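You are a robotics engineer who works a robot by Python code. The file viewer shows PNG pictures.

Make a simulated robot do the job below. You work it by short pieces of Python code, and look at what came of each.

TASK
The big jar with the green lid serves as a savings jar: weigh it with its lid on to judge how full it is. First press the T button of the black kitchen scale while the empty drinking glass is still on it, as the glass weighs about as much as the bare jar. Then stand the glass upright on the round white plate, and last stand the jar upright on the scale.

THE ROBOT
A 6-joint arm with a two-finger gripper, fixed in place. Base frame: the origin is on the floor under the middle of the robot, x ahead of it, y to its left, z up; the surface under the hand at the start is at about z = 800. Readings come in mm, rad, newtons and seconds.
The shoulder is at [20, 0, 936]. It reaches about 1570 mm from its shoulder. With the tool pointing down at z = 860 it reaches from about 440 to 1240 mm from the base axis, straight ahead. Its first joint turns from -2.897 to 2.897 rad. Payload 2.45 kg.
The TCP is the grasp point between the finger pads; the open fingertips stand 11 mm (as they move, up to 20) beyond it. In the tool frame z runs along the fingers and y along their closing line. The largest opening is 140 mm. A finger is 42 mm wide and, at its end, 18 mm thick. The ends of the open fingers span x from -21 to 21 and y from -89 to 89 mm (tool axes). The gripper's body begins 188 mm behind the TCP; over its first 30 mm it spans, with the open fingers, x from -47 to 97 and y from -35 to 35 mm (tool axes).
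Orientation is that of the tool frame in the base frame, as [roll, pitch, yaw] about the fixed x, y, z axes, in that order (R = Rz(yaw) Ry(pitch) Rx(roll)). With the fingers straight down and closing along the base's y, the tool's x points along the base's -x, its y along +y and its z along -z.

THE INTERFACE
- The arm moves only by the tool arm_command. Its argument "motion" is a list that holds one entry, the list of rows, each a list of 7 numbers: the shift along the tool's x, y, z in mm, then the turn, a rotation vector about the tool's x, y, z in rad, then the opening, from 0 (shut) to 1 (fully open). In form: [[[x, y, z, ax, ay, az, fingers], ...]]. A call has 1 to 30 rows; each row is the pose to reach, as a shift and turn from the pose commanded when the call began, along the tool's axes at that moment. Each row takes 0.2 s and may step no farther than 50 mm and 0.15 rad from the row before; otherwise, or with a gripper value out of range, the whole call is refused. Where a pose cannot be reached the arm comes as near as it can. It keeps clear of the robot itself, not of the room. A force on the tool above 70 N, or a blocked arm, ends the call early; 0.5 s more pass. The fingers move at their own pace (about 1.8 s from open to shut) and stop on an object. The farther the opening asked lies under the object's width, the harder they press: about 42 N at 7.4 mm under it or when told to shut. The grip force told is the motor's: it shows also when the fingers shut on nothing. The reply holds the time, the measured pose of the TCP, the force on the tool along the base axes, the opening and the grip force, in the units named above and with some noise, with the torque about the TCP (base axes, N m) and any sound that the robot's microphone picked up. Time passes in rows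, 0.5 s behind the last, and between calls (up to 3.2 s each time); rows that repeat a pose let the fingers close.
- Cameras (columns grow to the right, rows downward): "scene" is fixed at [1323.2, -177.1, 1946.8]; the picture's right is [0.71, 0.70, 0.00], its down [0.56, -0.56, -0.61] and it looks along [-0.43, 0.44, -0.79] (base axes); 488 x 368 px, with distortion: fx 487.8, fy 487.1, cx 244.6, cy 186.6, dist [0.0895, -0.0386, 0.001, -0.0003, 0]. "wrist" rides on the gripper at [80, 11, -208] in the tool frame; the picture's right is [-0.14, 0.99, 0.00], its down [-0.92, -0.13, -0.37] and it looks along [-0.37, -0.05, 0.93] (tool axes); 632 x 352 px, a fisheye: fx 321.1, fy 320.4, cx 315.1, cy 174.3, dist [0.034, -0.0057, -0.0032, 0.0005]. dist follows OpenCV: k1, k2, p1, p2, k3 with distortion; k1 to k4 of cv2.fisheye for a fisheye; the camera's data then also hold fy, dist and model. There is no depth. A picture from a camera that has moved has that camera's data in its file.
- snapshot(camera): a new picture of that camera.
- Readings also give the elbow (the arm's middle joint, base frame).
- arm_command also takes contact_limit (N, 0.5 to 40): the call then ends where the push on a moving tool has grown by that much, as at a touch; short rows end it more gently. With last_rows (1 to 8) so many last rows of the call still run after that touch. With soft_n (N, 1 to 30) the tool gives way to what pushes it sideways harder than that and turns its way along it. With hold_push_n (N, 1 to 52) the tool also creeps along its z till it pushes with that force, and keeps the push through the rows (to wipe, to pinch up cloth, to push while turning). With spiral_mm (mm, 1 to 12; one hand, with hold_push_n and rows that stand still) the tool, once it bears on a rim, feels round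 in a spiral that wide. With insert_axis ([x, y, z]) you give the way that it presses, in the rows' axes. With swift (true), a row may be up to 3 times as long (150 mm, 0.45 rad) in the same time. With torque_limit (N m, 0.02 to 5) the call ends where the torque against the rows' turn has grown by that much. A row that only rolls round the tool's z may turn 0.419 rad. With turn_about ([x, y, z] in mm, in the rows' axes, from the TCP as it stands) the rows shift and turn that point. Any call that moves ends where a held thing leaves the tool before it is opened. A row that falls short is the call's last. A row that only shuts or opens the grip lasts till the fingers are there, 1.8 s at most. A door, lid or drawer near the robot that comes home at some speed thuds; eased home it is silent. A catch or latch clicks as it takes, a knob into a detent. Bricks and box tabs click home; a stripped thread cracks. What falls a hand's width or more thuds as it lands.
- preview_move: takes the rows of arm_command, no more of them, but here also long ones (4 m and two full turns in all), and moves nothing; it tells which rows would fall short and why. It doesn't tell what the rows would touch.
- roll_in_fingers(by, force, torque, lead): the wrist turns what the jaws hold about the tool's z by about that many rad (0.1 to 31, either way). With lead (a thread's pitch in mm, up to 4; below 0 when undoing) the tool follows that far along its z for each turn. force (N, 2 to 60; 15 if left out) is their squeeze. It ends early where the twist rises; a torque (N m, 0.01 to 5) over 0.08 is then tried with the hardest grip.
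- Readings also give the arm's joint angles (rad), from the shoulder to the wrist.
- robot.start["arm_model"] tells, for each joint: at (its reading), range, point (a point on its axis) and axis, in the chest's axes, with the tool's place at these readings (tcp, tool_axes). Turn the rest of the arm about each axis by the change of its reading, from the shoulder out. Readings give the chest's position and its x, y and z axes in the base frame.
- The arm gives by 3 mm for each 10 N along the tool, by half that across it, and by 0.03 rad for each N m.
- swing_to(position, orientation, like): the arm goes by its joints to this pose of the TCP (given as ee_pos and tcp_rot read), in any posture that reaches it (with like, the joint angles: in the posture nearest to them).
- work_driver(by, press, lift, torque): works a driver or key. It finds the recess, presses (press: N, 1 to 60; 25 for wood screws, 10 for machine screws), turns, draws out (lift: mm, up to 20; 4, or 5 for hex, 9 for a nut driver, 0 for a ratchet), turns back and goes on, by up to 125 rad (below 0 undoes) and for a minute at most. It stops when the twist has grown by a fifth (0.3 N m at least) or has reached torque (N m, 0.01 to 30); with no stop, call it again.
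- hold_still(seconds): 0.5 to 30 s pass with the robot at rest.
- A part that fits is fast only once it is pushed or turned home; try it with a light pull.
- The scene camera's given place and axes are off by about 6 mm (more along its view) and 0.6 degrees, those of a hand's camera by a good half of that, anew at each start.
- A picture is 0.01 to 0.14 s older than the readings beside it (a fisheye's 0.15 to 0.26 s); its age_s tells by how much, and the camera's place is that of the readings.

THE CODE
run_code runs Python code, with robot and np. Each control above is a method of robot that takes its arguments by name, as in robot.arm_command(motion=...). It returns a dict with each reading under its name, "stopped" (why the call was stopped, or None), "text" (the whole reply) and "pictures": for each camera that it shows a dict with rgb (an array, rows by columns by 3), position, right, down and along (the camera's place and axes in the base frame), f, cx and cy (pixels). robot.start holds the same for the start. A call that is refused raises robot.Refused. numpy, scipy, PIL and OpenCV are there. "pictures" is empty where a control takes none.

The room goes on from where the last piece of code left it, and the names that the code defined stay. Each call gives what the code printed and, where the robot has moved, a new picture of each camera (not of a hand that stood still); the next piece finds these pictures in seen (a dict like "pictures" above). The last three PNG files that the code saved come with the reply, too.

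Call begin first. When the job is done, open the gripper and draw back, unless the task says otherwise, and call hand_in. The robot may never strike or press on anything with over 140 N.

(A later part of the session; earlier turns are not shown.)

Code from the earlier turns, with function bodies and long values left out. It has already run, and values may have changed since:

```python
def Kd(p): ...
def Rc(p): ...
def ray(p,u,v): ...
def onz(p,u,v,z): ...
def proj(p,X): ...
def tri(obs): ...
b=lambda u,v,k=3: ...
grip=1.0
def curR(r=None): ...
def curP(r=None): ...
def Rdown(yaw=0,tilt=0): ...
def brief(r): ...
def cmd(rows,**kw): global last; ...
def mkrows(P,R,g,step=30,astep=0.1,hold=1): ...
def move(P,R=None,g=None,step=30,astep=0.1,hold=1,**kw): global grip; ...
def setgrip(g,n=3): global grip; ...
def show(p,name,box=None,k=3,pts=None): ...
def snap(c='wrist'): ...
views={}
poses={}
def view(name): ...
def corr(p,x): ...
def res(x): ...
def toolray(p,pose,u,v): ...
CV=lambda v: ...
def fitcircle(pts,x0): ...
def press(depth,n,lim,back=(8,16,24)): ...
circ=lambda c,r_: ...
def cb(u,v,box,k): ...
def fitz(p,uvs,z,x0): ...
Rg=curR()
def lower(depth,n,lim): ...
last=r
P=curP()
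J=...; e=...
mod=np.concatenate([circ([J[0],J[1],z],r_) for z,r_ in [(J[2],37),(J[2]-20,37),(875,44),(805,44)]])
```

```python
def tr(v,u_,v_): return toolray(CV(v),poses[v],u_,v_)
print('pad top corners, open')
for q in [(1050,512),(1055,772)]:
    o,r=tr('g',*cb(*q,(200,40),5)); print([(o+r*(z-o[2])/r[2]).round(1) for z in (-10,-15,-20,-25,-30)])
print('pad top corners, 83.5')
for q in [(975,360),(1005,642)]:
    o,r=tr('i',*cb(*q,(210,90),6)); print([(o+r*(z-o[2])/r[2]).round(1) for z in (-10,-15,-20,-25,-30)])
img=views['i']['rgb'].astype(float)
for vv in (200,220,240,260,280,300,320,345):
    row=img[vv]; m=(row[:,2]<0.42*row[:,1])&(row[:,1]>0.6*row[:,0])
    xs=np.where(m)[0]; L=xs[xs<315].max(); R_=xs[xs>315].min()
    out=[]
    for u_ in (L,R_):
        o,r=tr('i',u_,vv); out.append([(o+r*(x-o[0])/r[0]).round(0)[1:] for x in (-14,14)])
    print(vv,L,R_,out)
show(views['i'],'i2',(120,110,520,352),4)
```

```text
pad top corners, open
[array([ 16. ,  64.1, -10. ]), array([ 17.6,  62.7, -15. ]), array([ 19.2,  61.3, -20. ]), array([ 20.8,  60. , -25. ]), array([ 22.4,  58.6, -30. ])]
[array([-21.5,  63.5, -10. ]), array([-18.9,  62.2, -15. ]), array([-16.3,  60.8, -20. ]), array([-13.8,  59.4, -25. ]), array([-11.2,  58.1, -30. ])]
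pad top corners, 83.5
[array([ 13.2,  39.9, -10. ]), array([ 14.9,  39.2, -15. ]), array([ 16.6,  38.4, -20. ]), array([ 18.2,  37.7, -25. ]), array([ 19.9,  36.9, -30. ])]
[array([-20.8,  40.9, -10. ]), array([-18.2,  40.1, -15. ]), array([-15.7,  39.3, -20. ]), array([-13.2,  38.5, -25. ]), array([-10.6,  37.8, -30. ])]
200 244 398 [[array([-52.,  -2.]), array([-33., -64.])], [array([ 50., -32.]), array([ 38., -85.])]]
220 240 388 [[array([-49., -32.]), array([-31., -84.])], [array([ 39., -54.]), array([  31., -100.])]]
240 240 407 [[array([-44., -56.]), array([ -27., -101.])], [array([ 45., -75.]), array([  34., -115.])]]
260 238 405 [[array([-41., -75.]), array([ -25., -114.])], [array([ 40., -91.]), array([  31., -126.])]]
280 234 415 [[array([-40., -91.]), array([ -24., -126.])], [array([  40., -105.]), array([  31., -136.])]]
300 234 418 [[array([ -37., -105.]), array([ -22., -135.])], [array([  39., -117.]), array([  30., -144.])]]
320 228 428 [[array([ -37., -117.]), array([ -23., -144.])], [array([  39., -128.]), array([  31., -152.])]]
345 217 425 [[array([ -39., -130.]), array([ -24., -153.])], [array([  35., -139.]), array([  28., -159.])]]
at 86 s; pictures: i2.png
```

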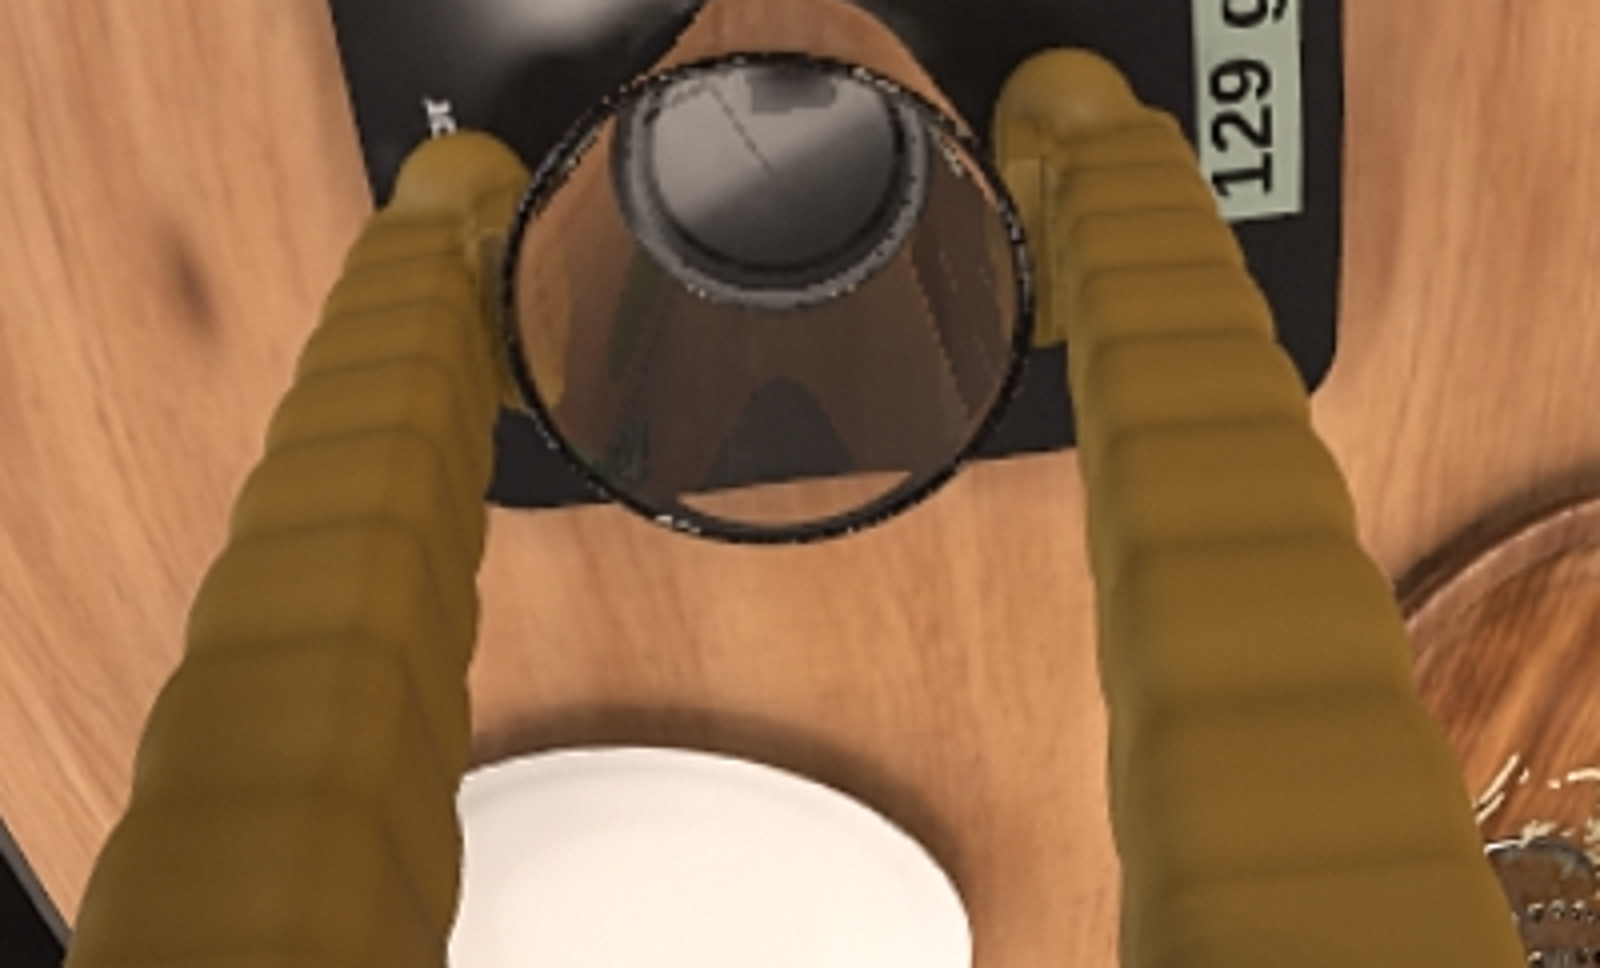

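```python
move([644.3,644.8,985],Rdown(0),step=25,hold=2)
move([644.3,644.8,935],Rdown(0),step=15,hold=2)
move([644.3,644.8,851],Rdown(0),step=10,hold=3,contact_limit=4)
if last['stopped'] is None: setgrip(102/140,3)
show(view('q'),'q',(200,60,440,320),4)
show(snap('scene'),'sq',(220,70,320,170),9)
```

```text
t 89.7 pos [646.5, 644.4, 986.1] rot [3.138, 0.0, 3.136] F [-0.7, -0.1, 0.1] T [-0.02, 0.0, 0.01] w 140.1 gf 0.1 stop None
  >> mean force: [0.24, 0.1, -0.04]
t 91.6 pos [643.1, 644.8, 934.8] rot [3.141, 0.001, 3.14] F [-0.3, 0.0, -0.8] T [0.0, 0.0, -0.03] w 140.1 gf 0.0 stop None
  >> mean force: [-0.59, 0.1, -0.33]
t 95.9 pos [646.0, 645.4, 850.4] rot [3.141, 0.001, 3.14] F [0.4, -0.1, 0.6] T [0.02, -0.01, 0.02] w 140.1 gf 0.1 stop None
  >> mean force: [-0.09, 0.17, 0.43]
t 97.3 pos [645.7, 645.1, 850.7] rot [3.14, 0.0, -3.134] F [0.3, 0.9, -0.3] T [-0.02, 0.03, 0.01] w 101.8 gf 0.0 stop None
  >> mean force: [0.05, -0.01, 0.17]
at 97 s; pictures: scene, wrist, q.png, sq.png
```

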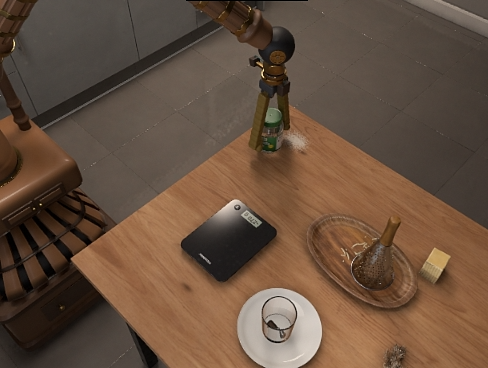

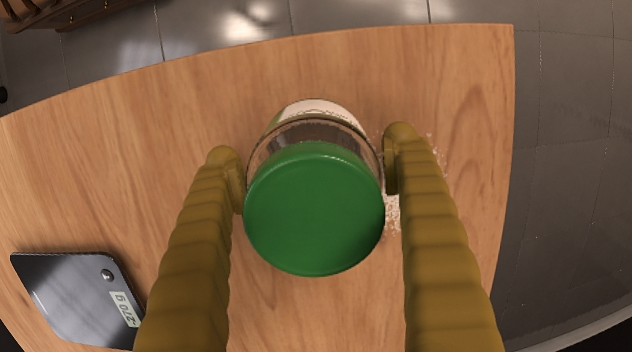

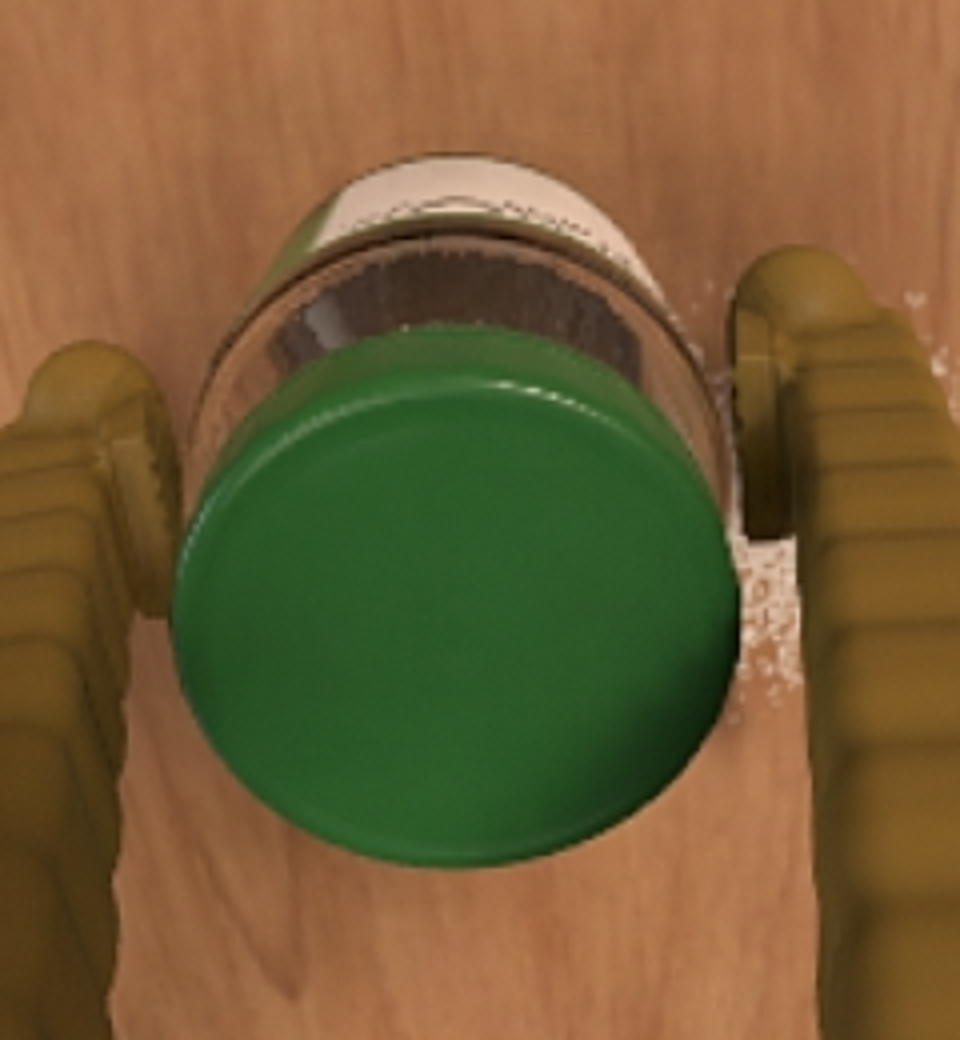

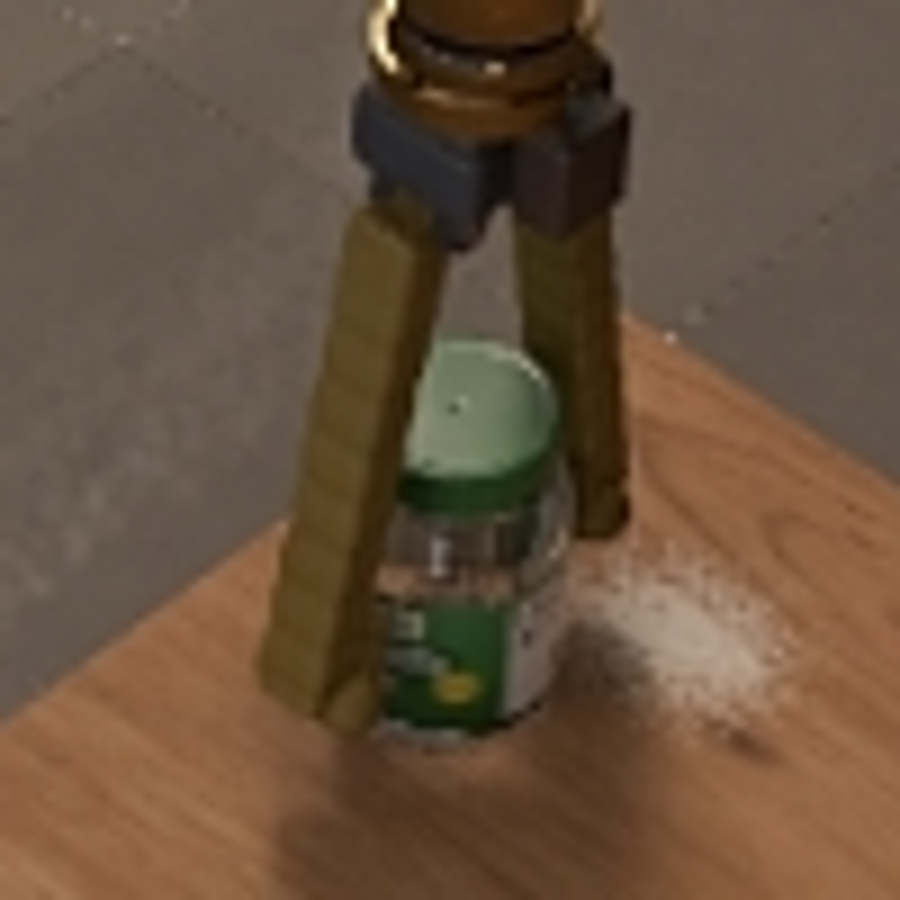

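```python
for z in (917,920,923): print(z,fitz(CV('q'),[cb(*q,(200,60),4) for q in [(169,615),(742,612),(457,869),(457,370)]],z,[644,645,36]))
setgrip(90/140,3)
setgrip(78/140,3)
Pj=curP(); Rj=curR()
show(view('r'),'r',(200,60,440,320),4)
if last['grip_force']>25:
    move(Pj+[0,0,14],Rj,step=3,hold=5)
    show(view('s'),'s',(200,60,440,320),4)
```

```text
917 [645.9 645.   36.1]
920 [644.2 645.2  35.3]
923 [642.5 645.5  34.5]
t 98.9 pos [646.2, 645.1, 850.4] rot [-3.141, 0.0, -3.134] F [0.4, 1.2, 0.4] T [-0.04, -0.01, 0.03] w 92.1 gf 7.8 stop None
  >> mean force: [0.25, 0.25, 0.3]
t 100.1 pos [646.3, 645.1, 850.4] rot [-3.141, 0.0, -3.134] F [0.1, -1.2, 1.3] T [0.04, 0.02, 0.0] w 92.1 gf 38.0 stop None
  >> mean force: [-0.23, -0.02, 1.22]
t 102.8 pos [644.8, 647.2, 864.0] rot [-3.141, 0.0, -3.134] F [0.6, -0.3, -5.3] T [-0.02, -0.04, 0.04] w 92.1 gf 38.8 stop None
  >> mean force: [-0.16, -0.17, -4.56]
at 103 s; pictures: scene, wrist, r.png, s.png
```

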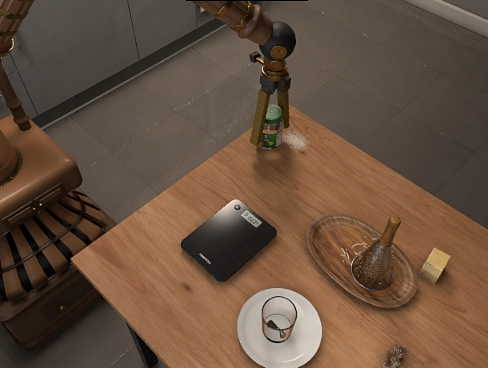

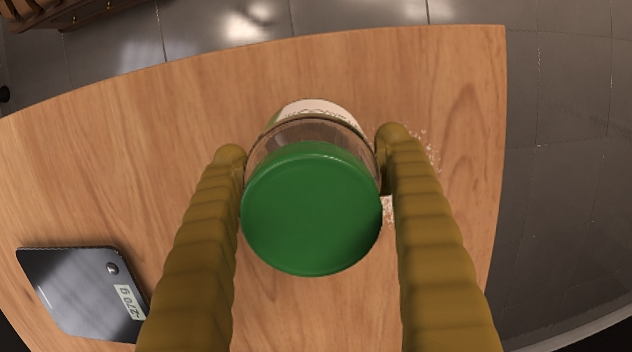

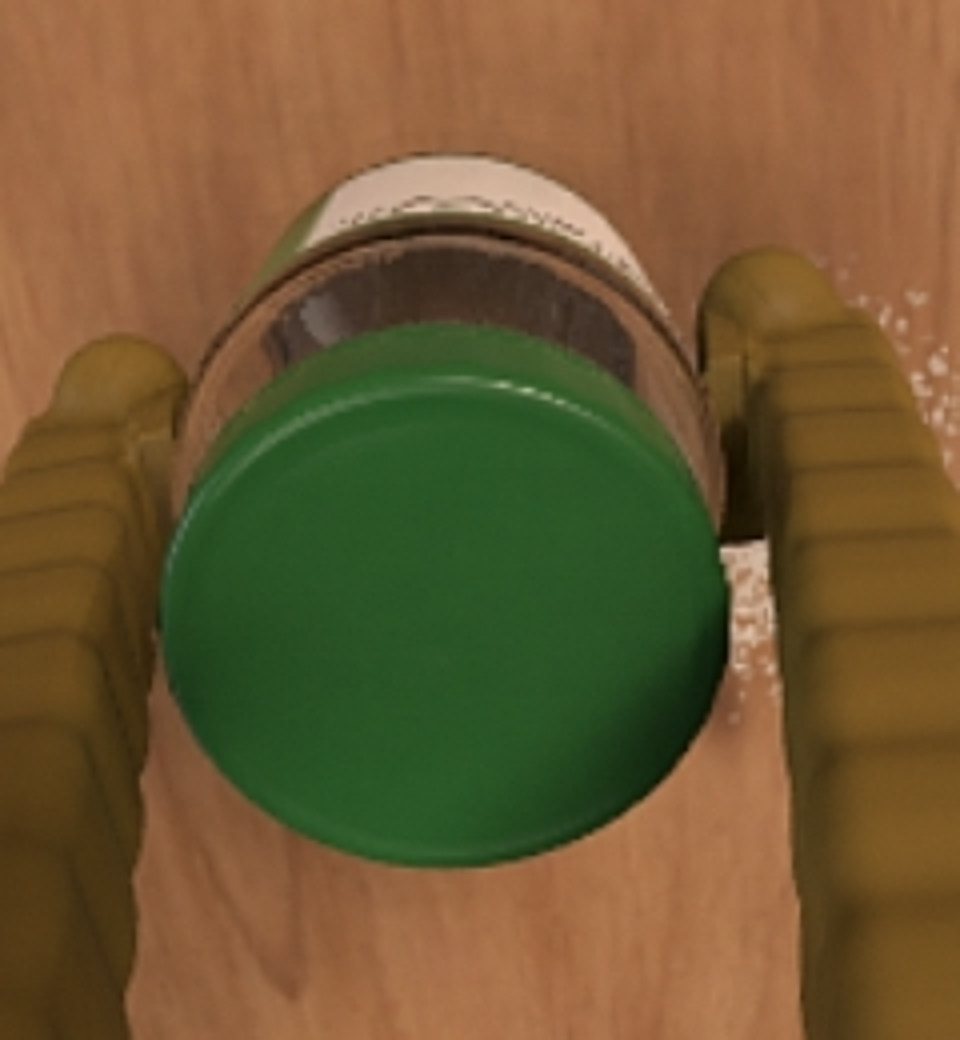

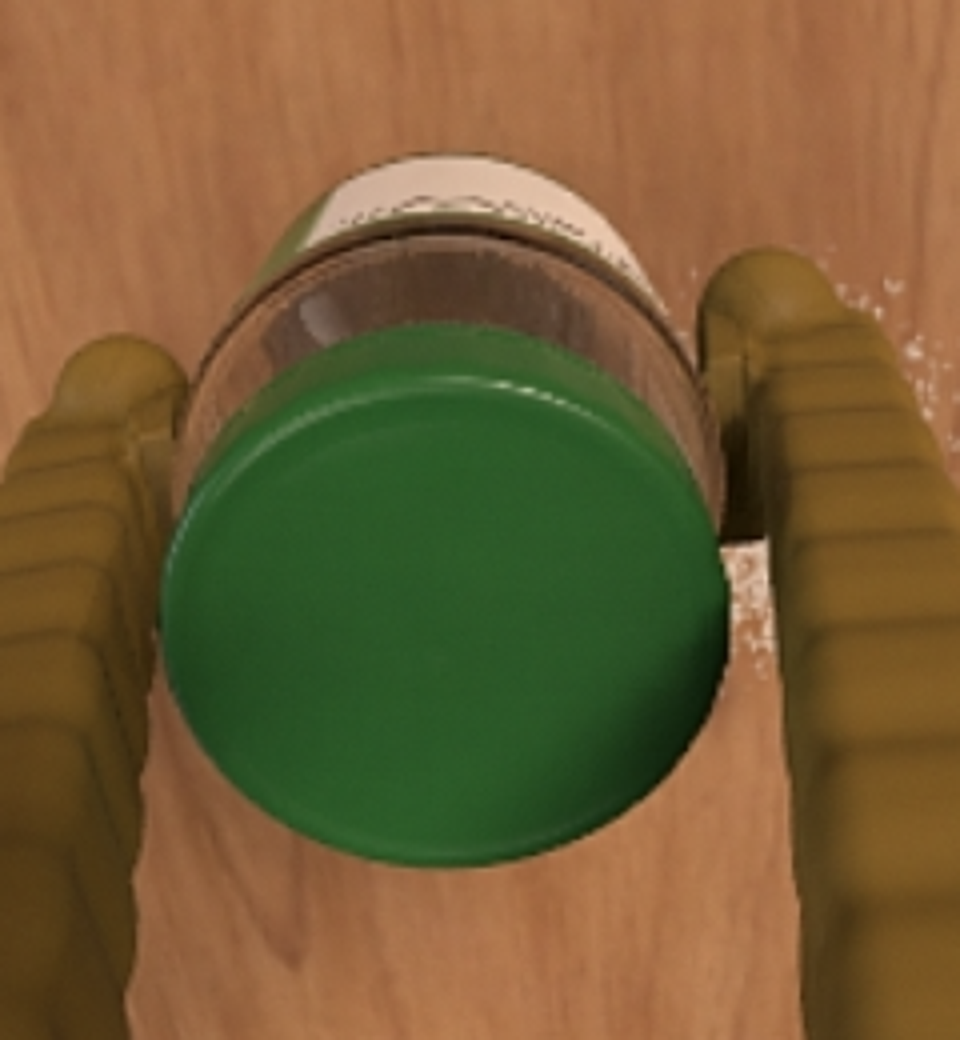

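```python
move([646,645,935],Rj,step=14,hold=1)
move([810.5,289,930],Rj,step=20,hold=4)
show(view('t'),'t',(160,20,470,290),4,pts=proj(CV('t'),circ([809,289,815],42)))
```

```text
t 105.0 pos [646.2, 643.7, 936.9] rot [-3.141, 0.0, -3.134] F [0.7, 0.1, -4.2] T [0.01, 0.0, -0.04] w 92.1 gf 38.4 stop None
t 110.5 pos [808.5, 289.5, 927.8] rot [-3.141, 0.0, -3.134] F [-0.6, 0.2, -4.9] T [-0.01, -0.01, 0.01] w 92.1 gf 38.3 stop None
  >> mean force: [0.49, 0.04, -4.74]
at 111 s; pictures: scene, wrist, t.png
```

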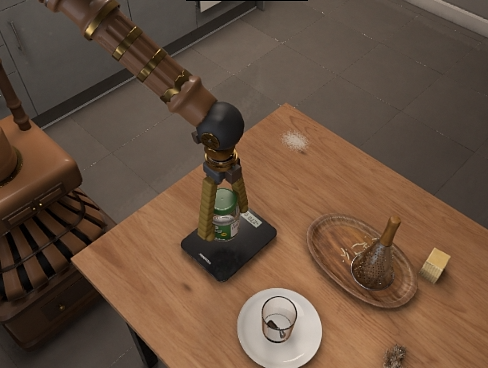

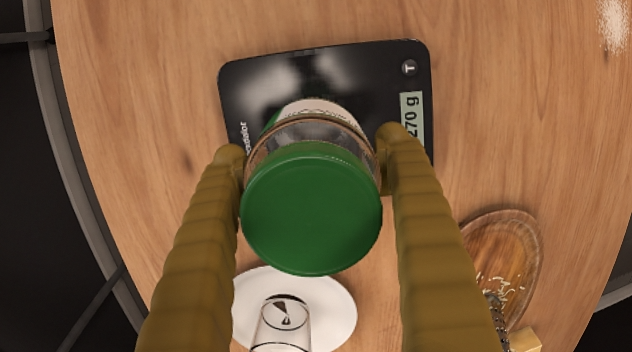

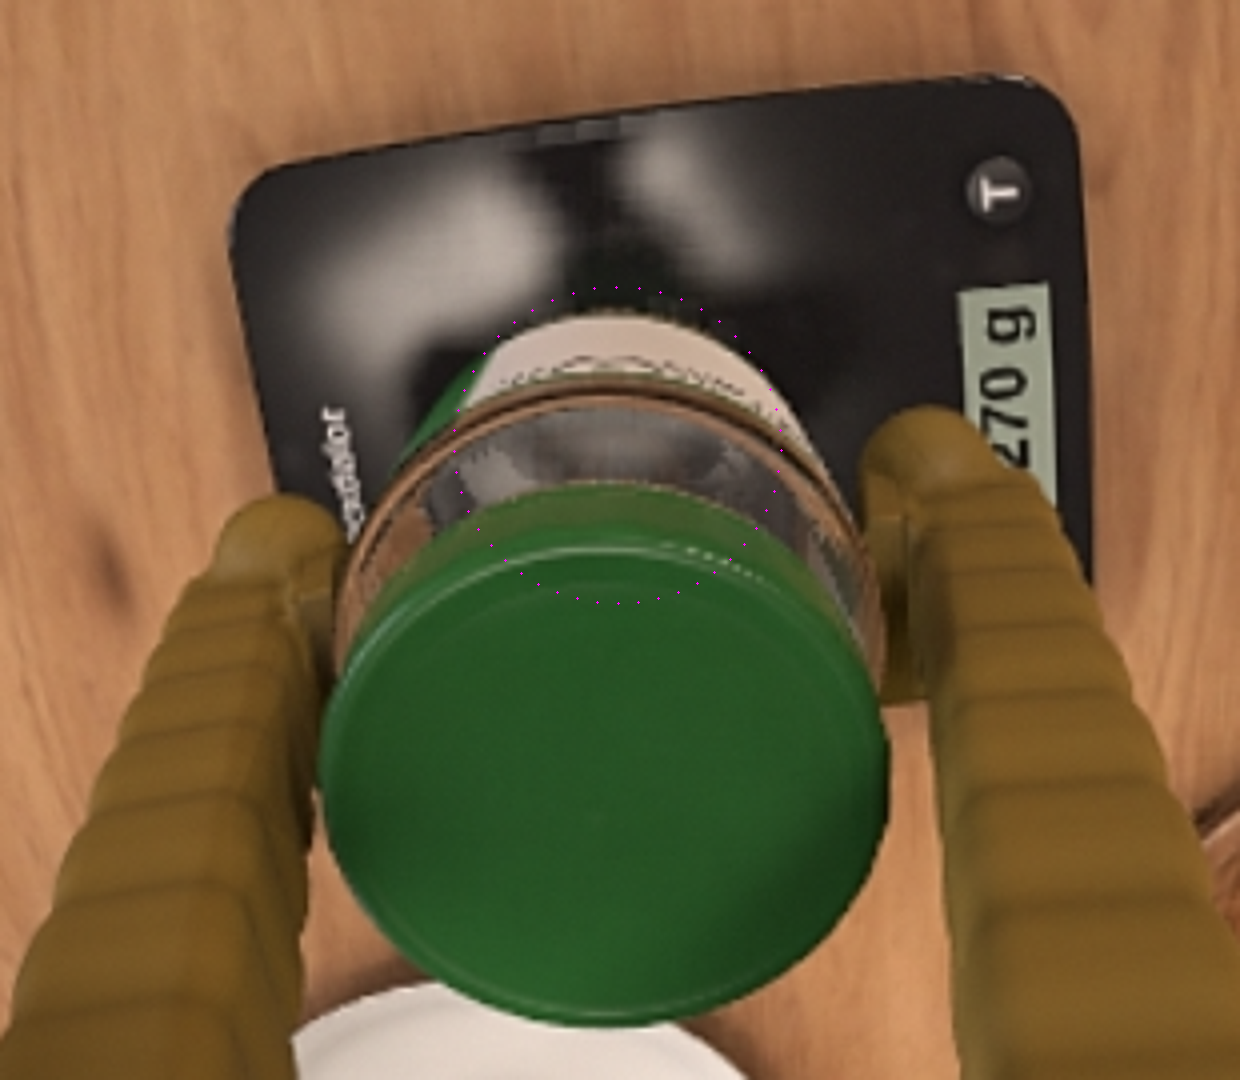

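```python
move([810.5,289,886],Rj,step=10,hold=2,contact_limit=4)
if last['stopped'] is None:
    lower(27,30,4.5)
r=robot.hold_still(seconds=0.8); last=r; brief(r)
```

```text
t 113.0 pos [811.8, 288.2, 888.6] rot [-3.141, 0.0, -3.134] F [0.9, -0.3, -4.9] T [0.0, 0.0, -0.03] w 92.1 gf 38.1 stop None
  >> mean force: [0.68, 0.17, -4.45]
t 118.4 pos [811.2, 288.7, 869.3] rot [-3.141, 0.0, -3.134] F [-0.5, 0.3, -4.5] T [-0.01, -0.01, -0.01] w 92.1 gf 38.3 stop stopped in row 25: the force on the tool changed by as much as was asked; the commanded pose now lies on the row's line, as far along as the tool got
  >> stopped in row 25: the force on the tool changed by as much as was asked; the commanded pose now lies on the row's line, as far along as the tool got
t 119.2 pos [811.3, 288.6, 869.3] rot [-3.141, 0.0, -3.134] F [-0.2, 0.2, -5.0] T [-0.01, 0.01, -0.04] w 92.1 gf 37.9 stop None
  >> mean force: [0.05, 0.06, -4.62]
at 119 s; pictures: scene, wrist
```

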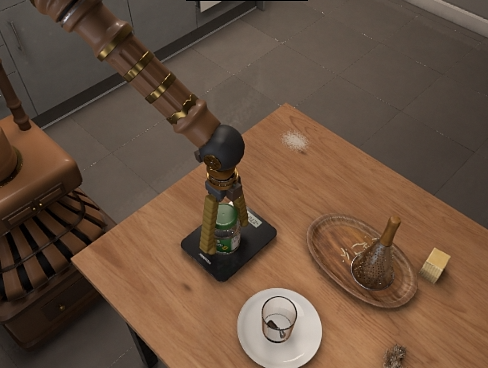

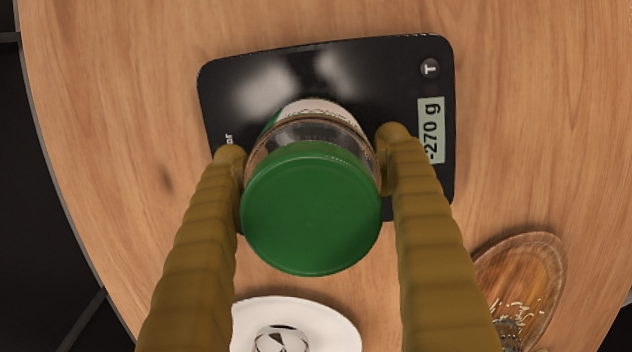

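```python
for i in range(5):
    r=cmd([[0,0,0.4,0,0,0,grip]]+[[0,0,0.8,0,0,0,grip]]*4)
    fz=r.get('mean force',r['force'])[2]
    if fz>-1.2: break
```

```text
t 120.3 pos [810.1, 288.7, 869.6] rot [-3.141, 0.0, -3.134] F [0.6, -0.1, -1.3] T [0.01, 0.01, -0.02] w 92.1 gf 38.5 stop None
  >> mean force: [-0.26, -0.53, -2.49]
t 121.4 pos [810.1, 288.7, 869.6] rot [-3.141, 0.0, -3.134] F [-0.2, 0.2, 0.4] T [-0.02, 0.02, 0.02] w 92.1 gf 38.4 stop None
  >> mean force: [-0.6, -0.38, 0.64]
at 121 s; pictures: scene, wrist
```

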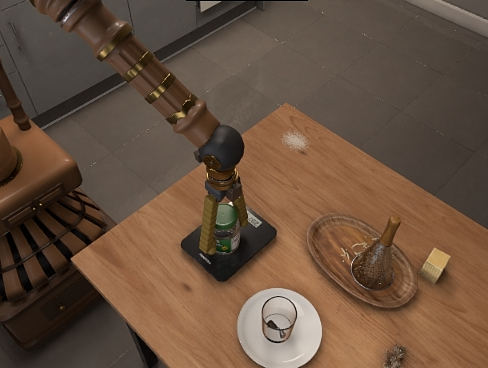

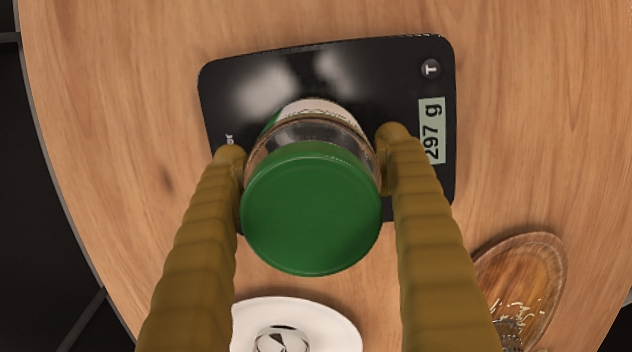

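```python
setgrip(0.75,3); setgrip(1.0,3)
P=curP(); move([P[0],P[1],1030],Rj,step=20,hold=2)
move([740,380,1120],Rdown(0),step=25,hold=2)
r=robot.hold_still(seconds=2); last=r; brief(r)
show(view('u'),'u',(190,70,400,340),4)
show(snap('scene'),'su',(160,90,470,368),4)
```

```text
t 123.0 pos [810.2, 288.8, 869.3] rot [-3.141, -0.001, -3.134] F [0.7, -0.1, 0.4] T [0.02, 0.02, 0.0] w 104.7 gf 0.0 stop None
  >> mean force: [-0.1, -0.26, -0.62]
t 124.4 pos [810.3, 288.9, 869.9] rot [-3.137, 0.0, -3.135] F [0.3, 1.1, -0.4] T [0.02, 0.04, 0.04] w 140.0 gf 0.0 stop None
  >> mean force: [-0.19, 0.28, -0.11]
t 127.3 pos [812.6, 288.5, 1026.3] rot [-3.139, 0.0, -3.135] F [-0.7, -0.1, 0.1] T [-0.01, 0.01, 0.0] w 140.0 gf 0.0 stop None
  >> mean force: [0.05, 0.3, 0.1]
t 129.6 pos [740.6, 378.3, 1120.7] rot [3.14, -0.002, -3.136] F [0.1, 0.7, -0.5] T [0.0, 0.03, 0.01] w 140.0 gf 0.2 stop None
  >> mean force: [-0.4, 0.22, 0.39]
t 131.6 pos [740.8, 378.2, 1121.2] rot [3.14, -0.002, 3.139] F [-0.3, 0.3, -0.3] T [-0.02, 0.02, -0.01] w 140.0 gf 0.1 stop None
  >> mean force: [-0.03, -0.05, -0.1]
at 132 s; pictures: scene, wrist, u.png, su.png
```

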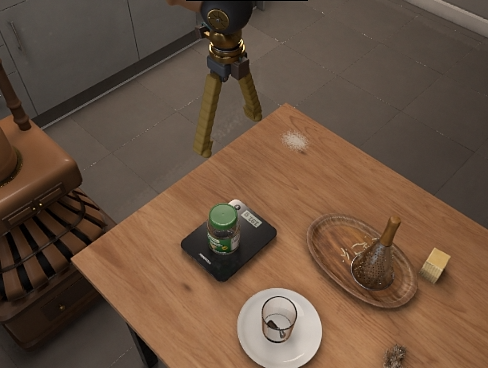

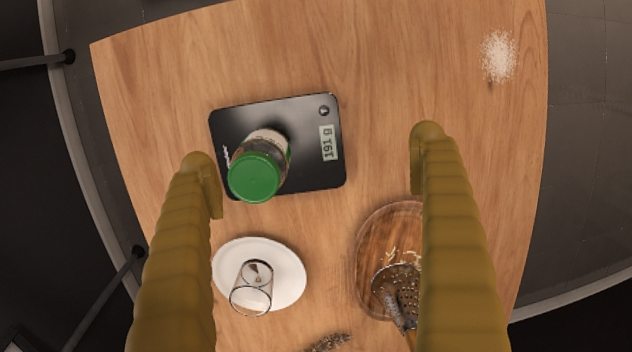

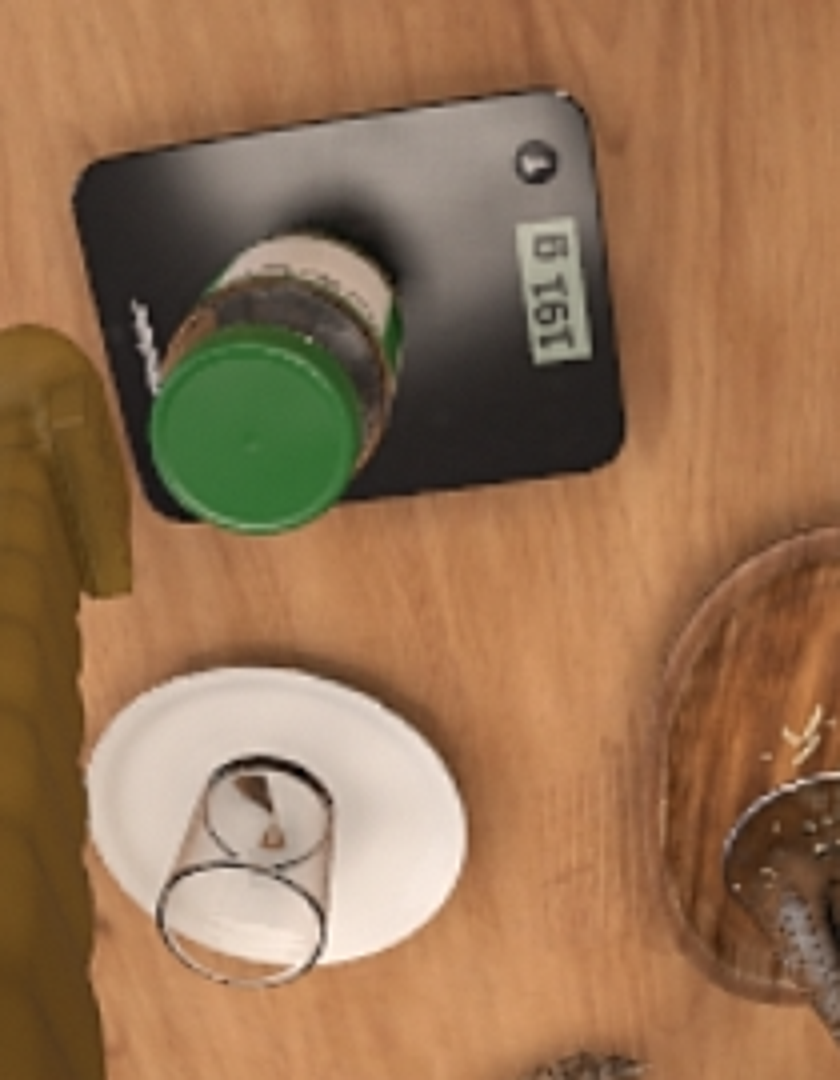

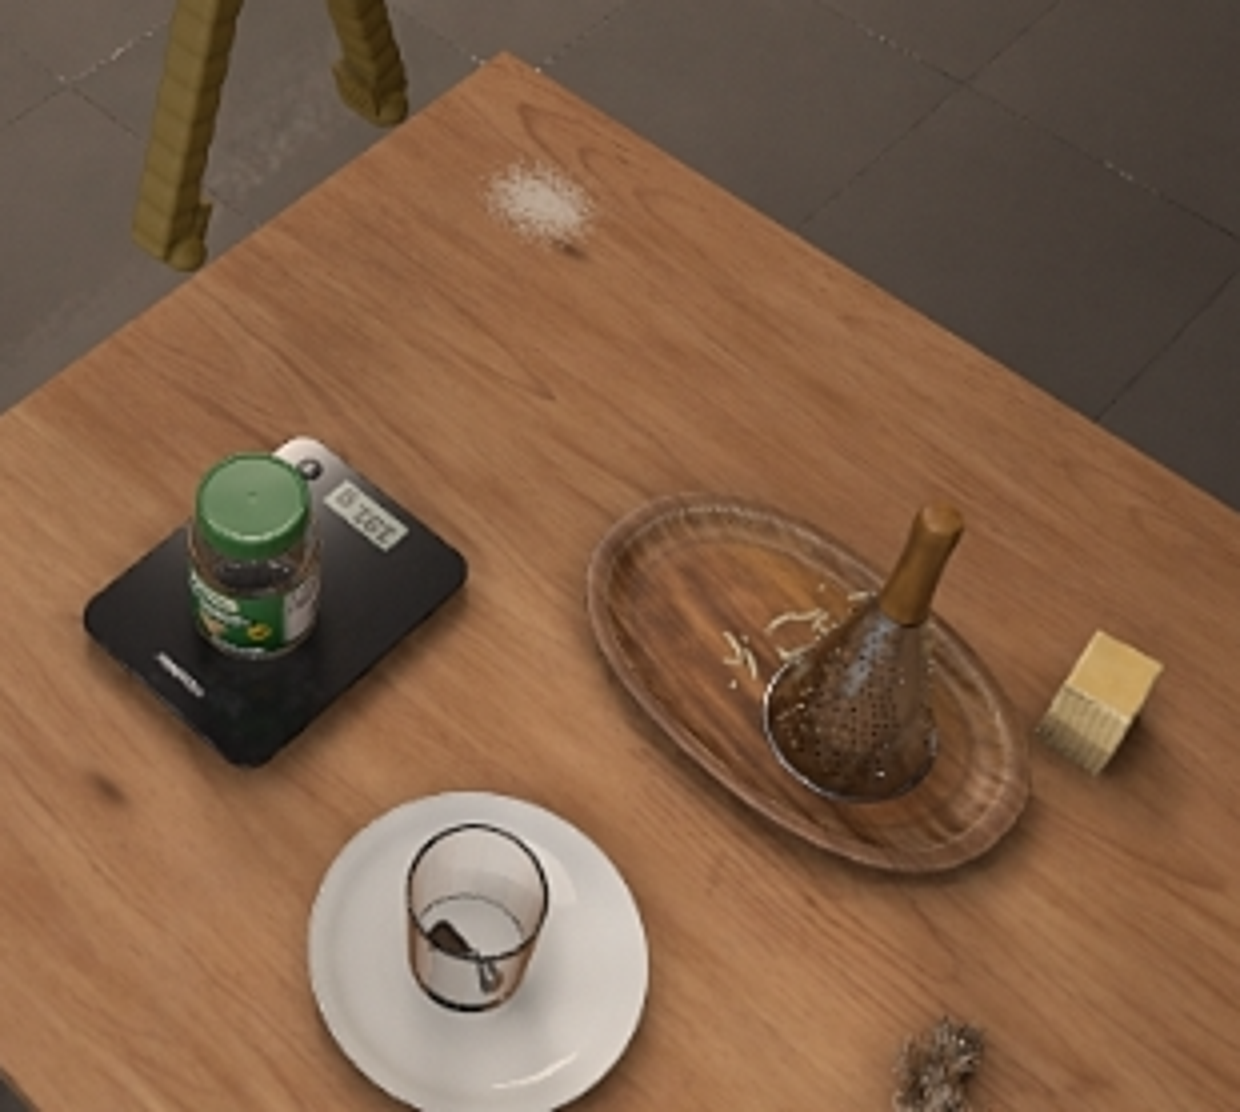

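Request:
hand_in()

```text
Handed in.
```

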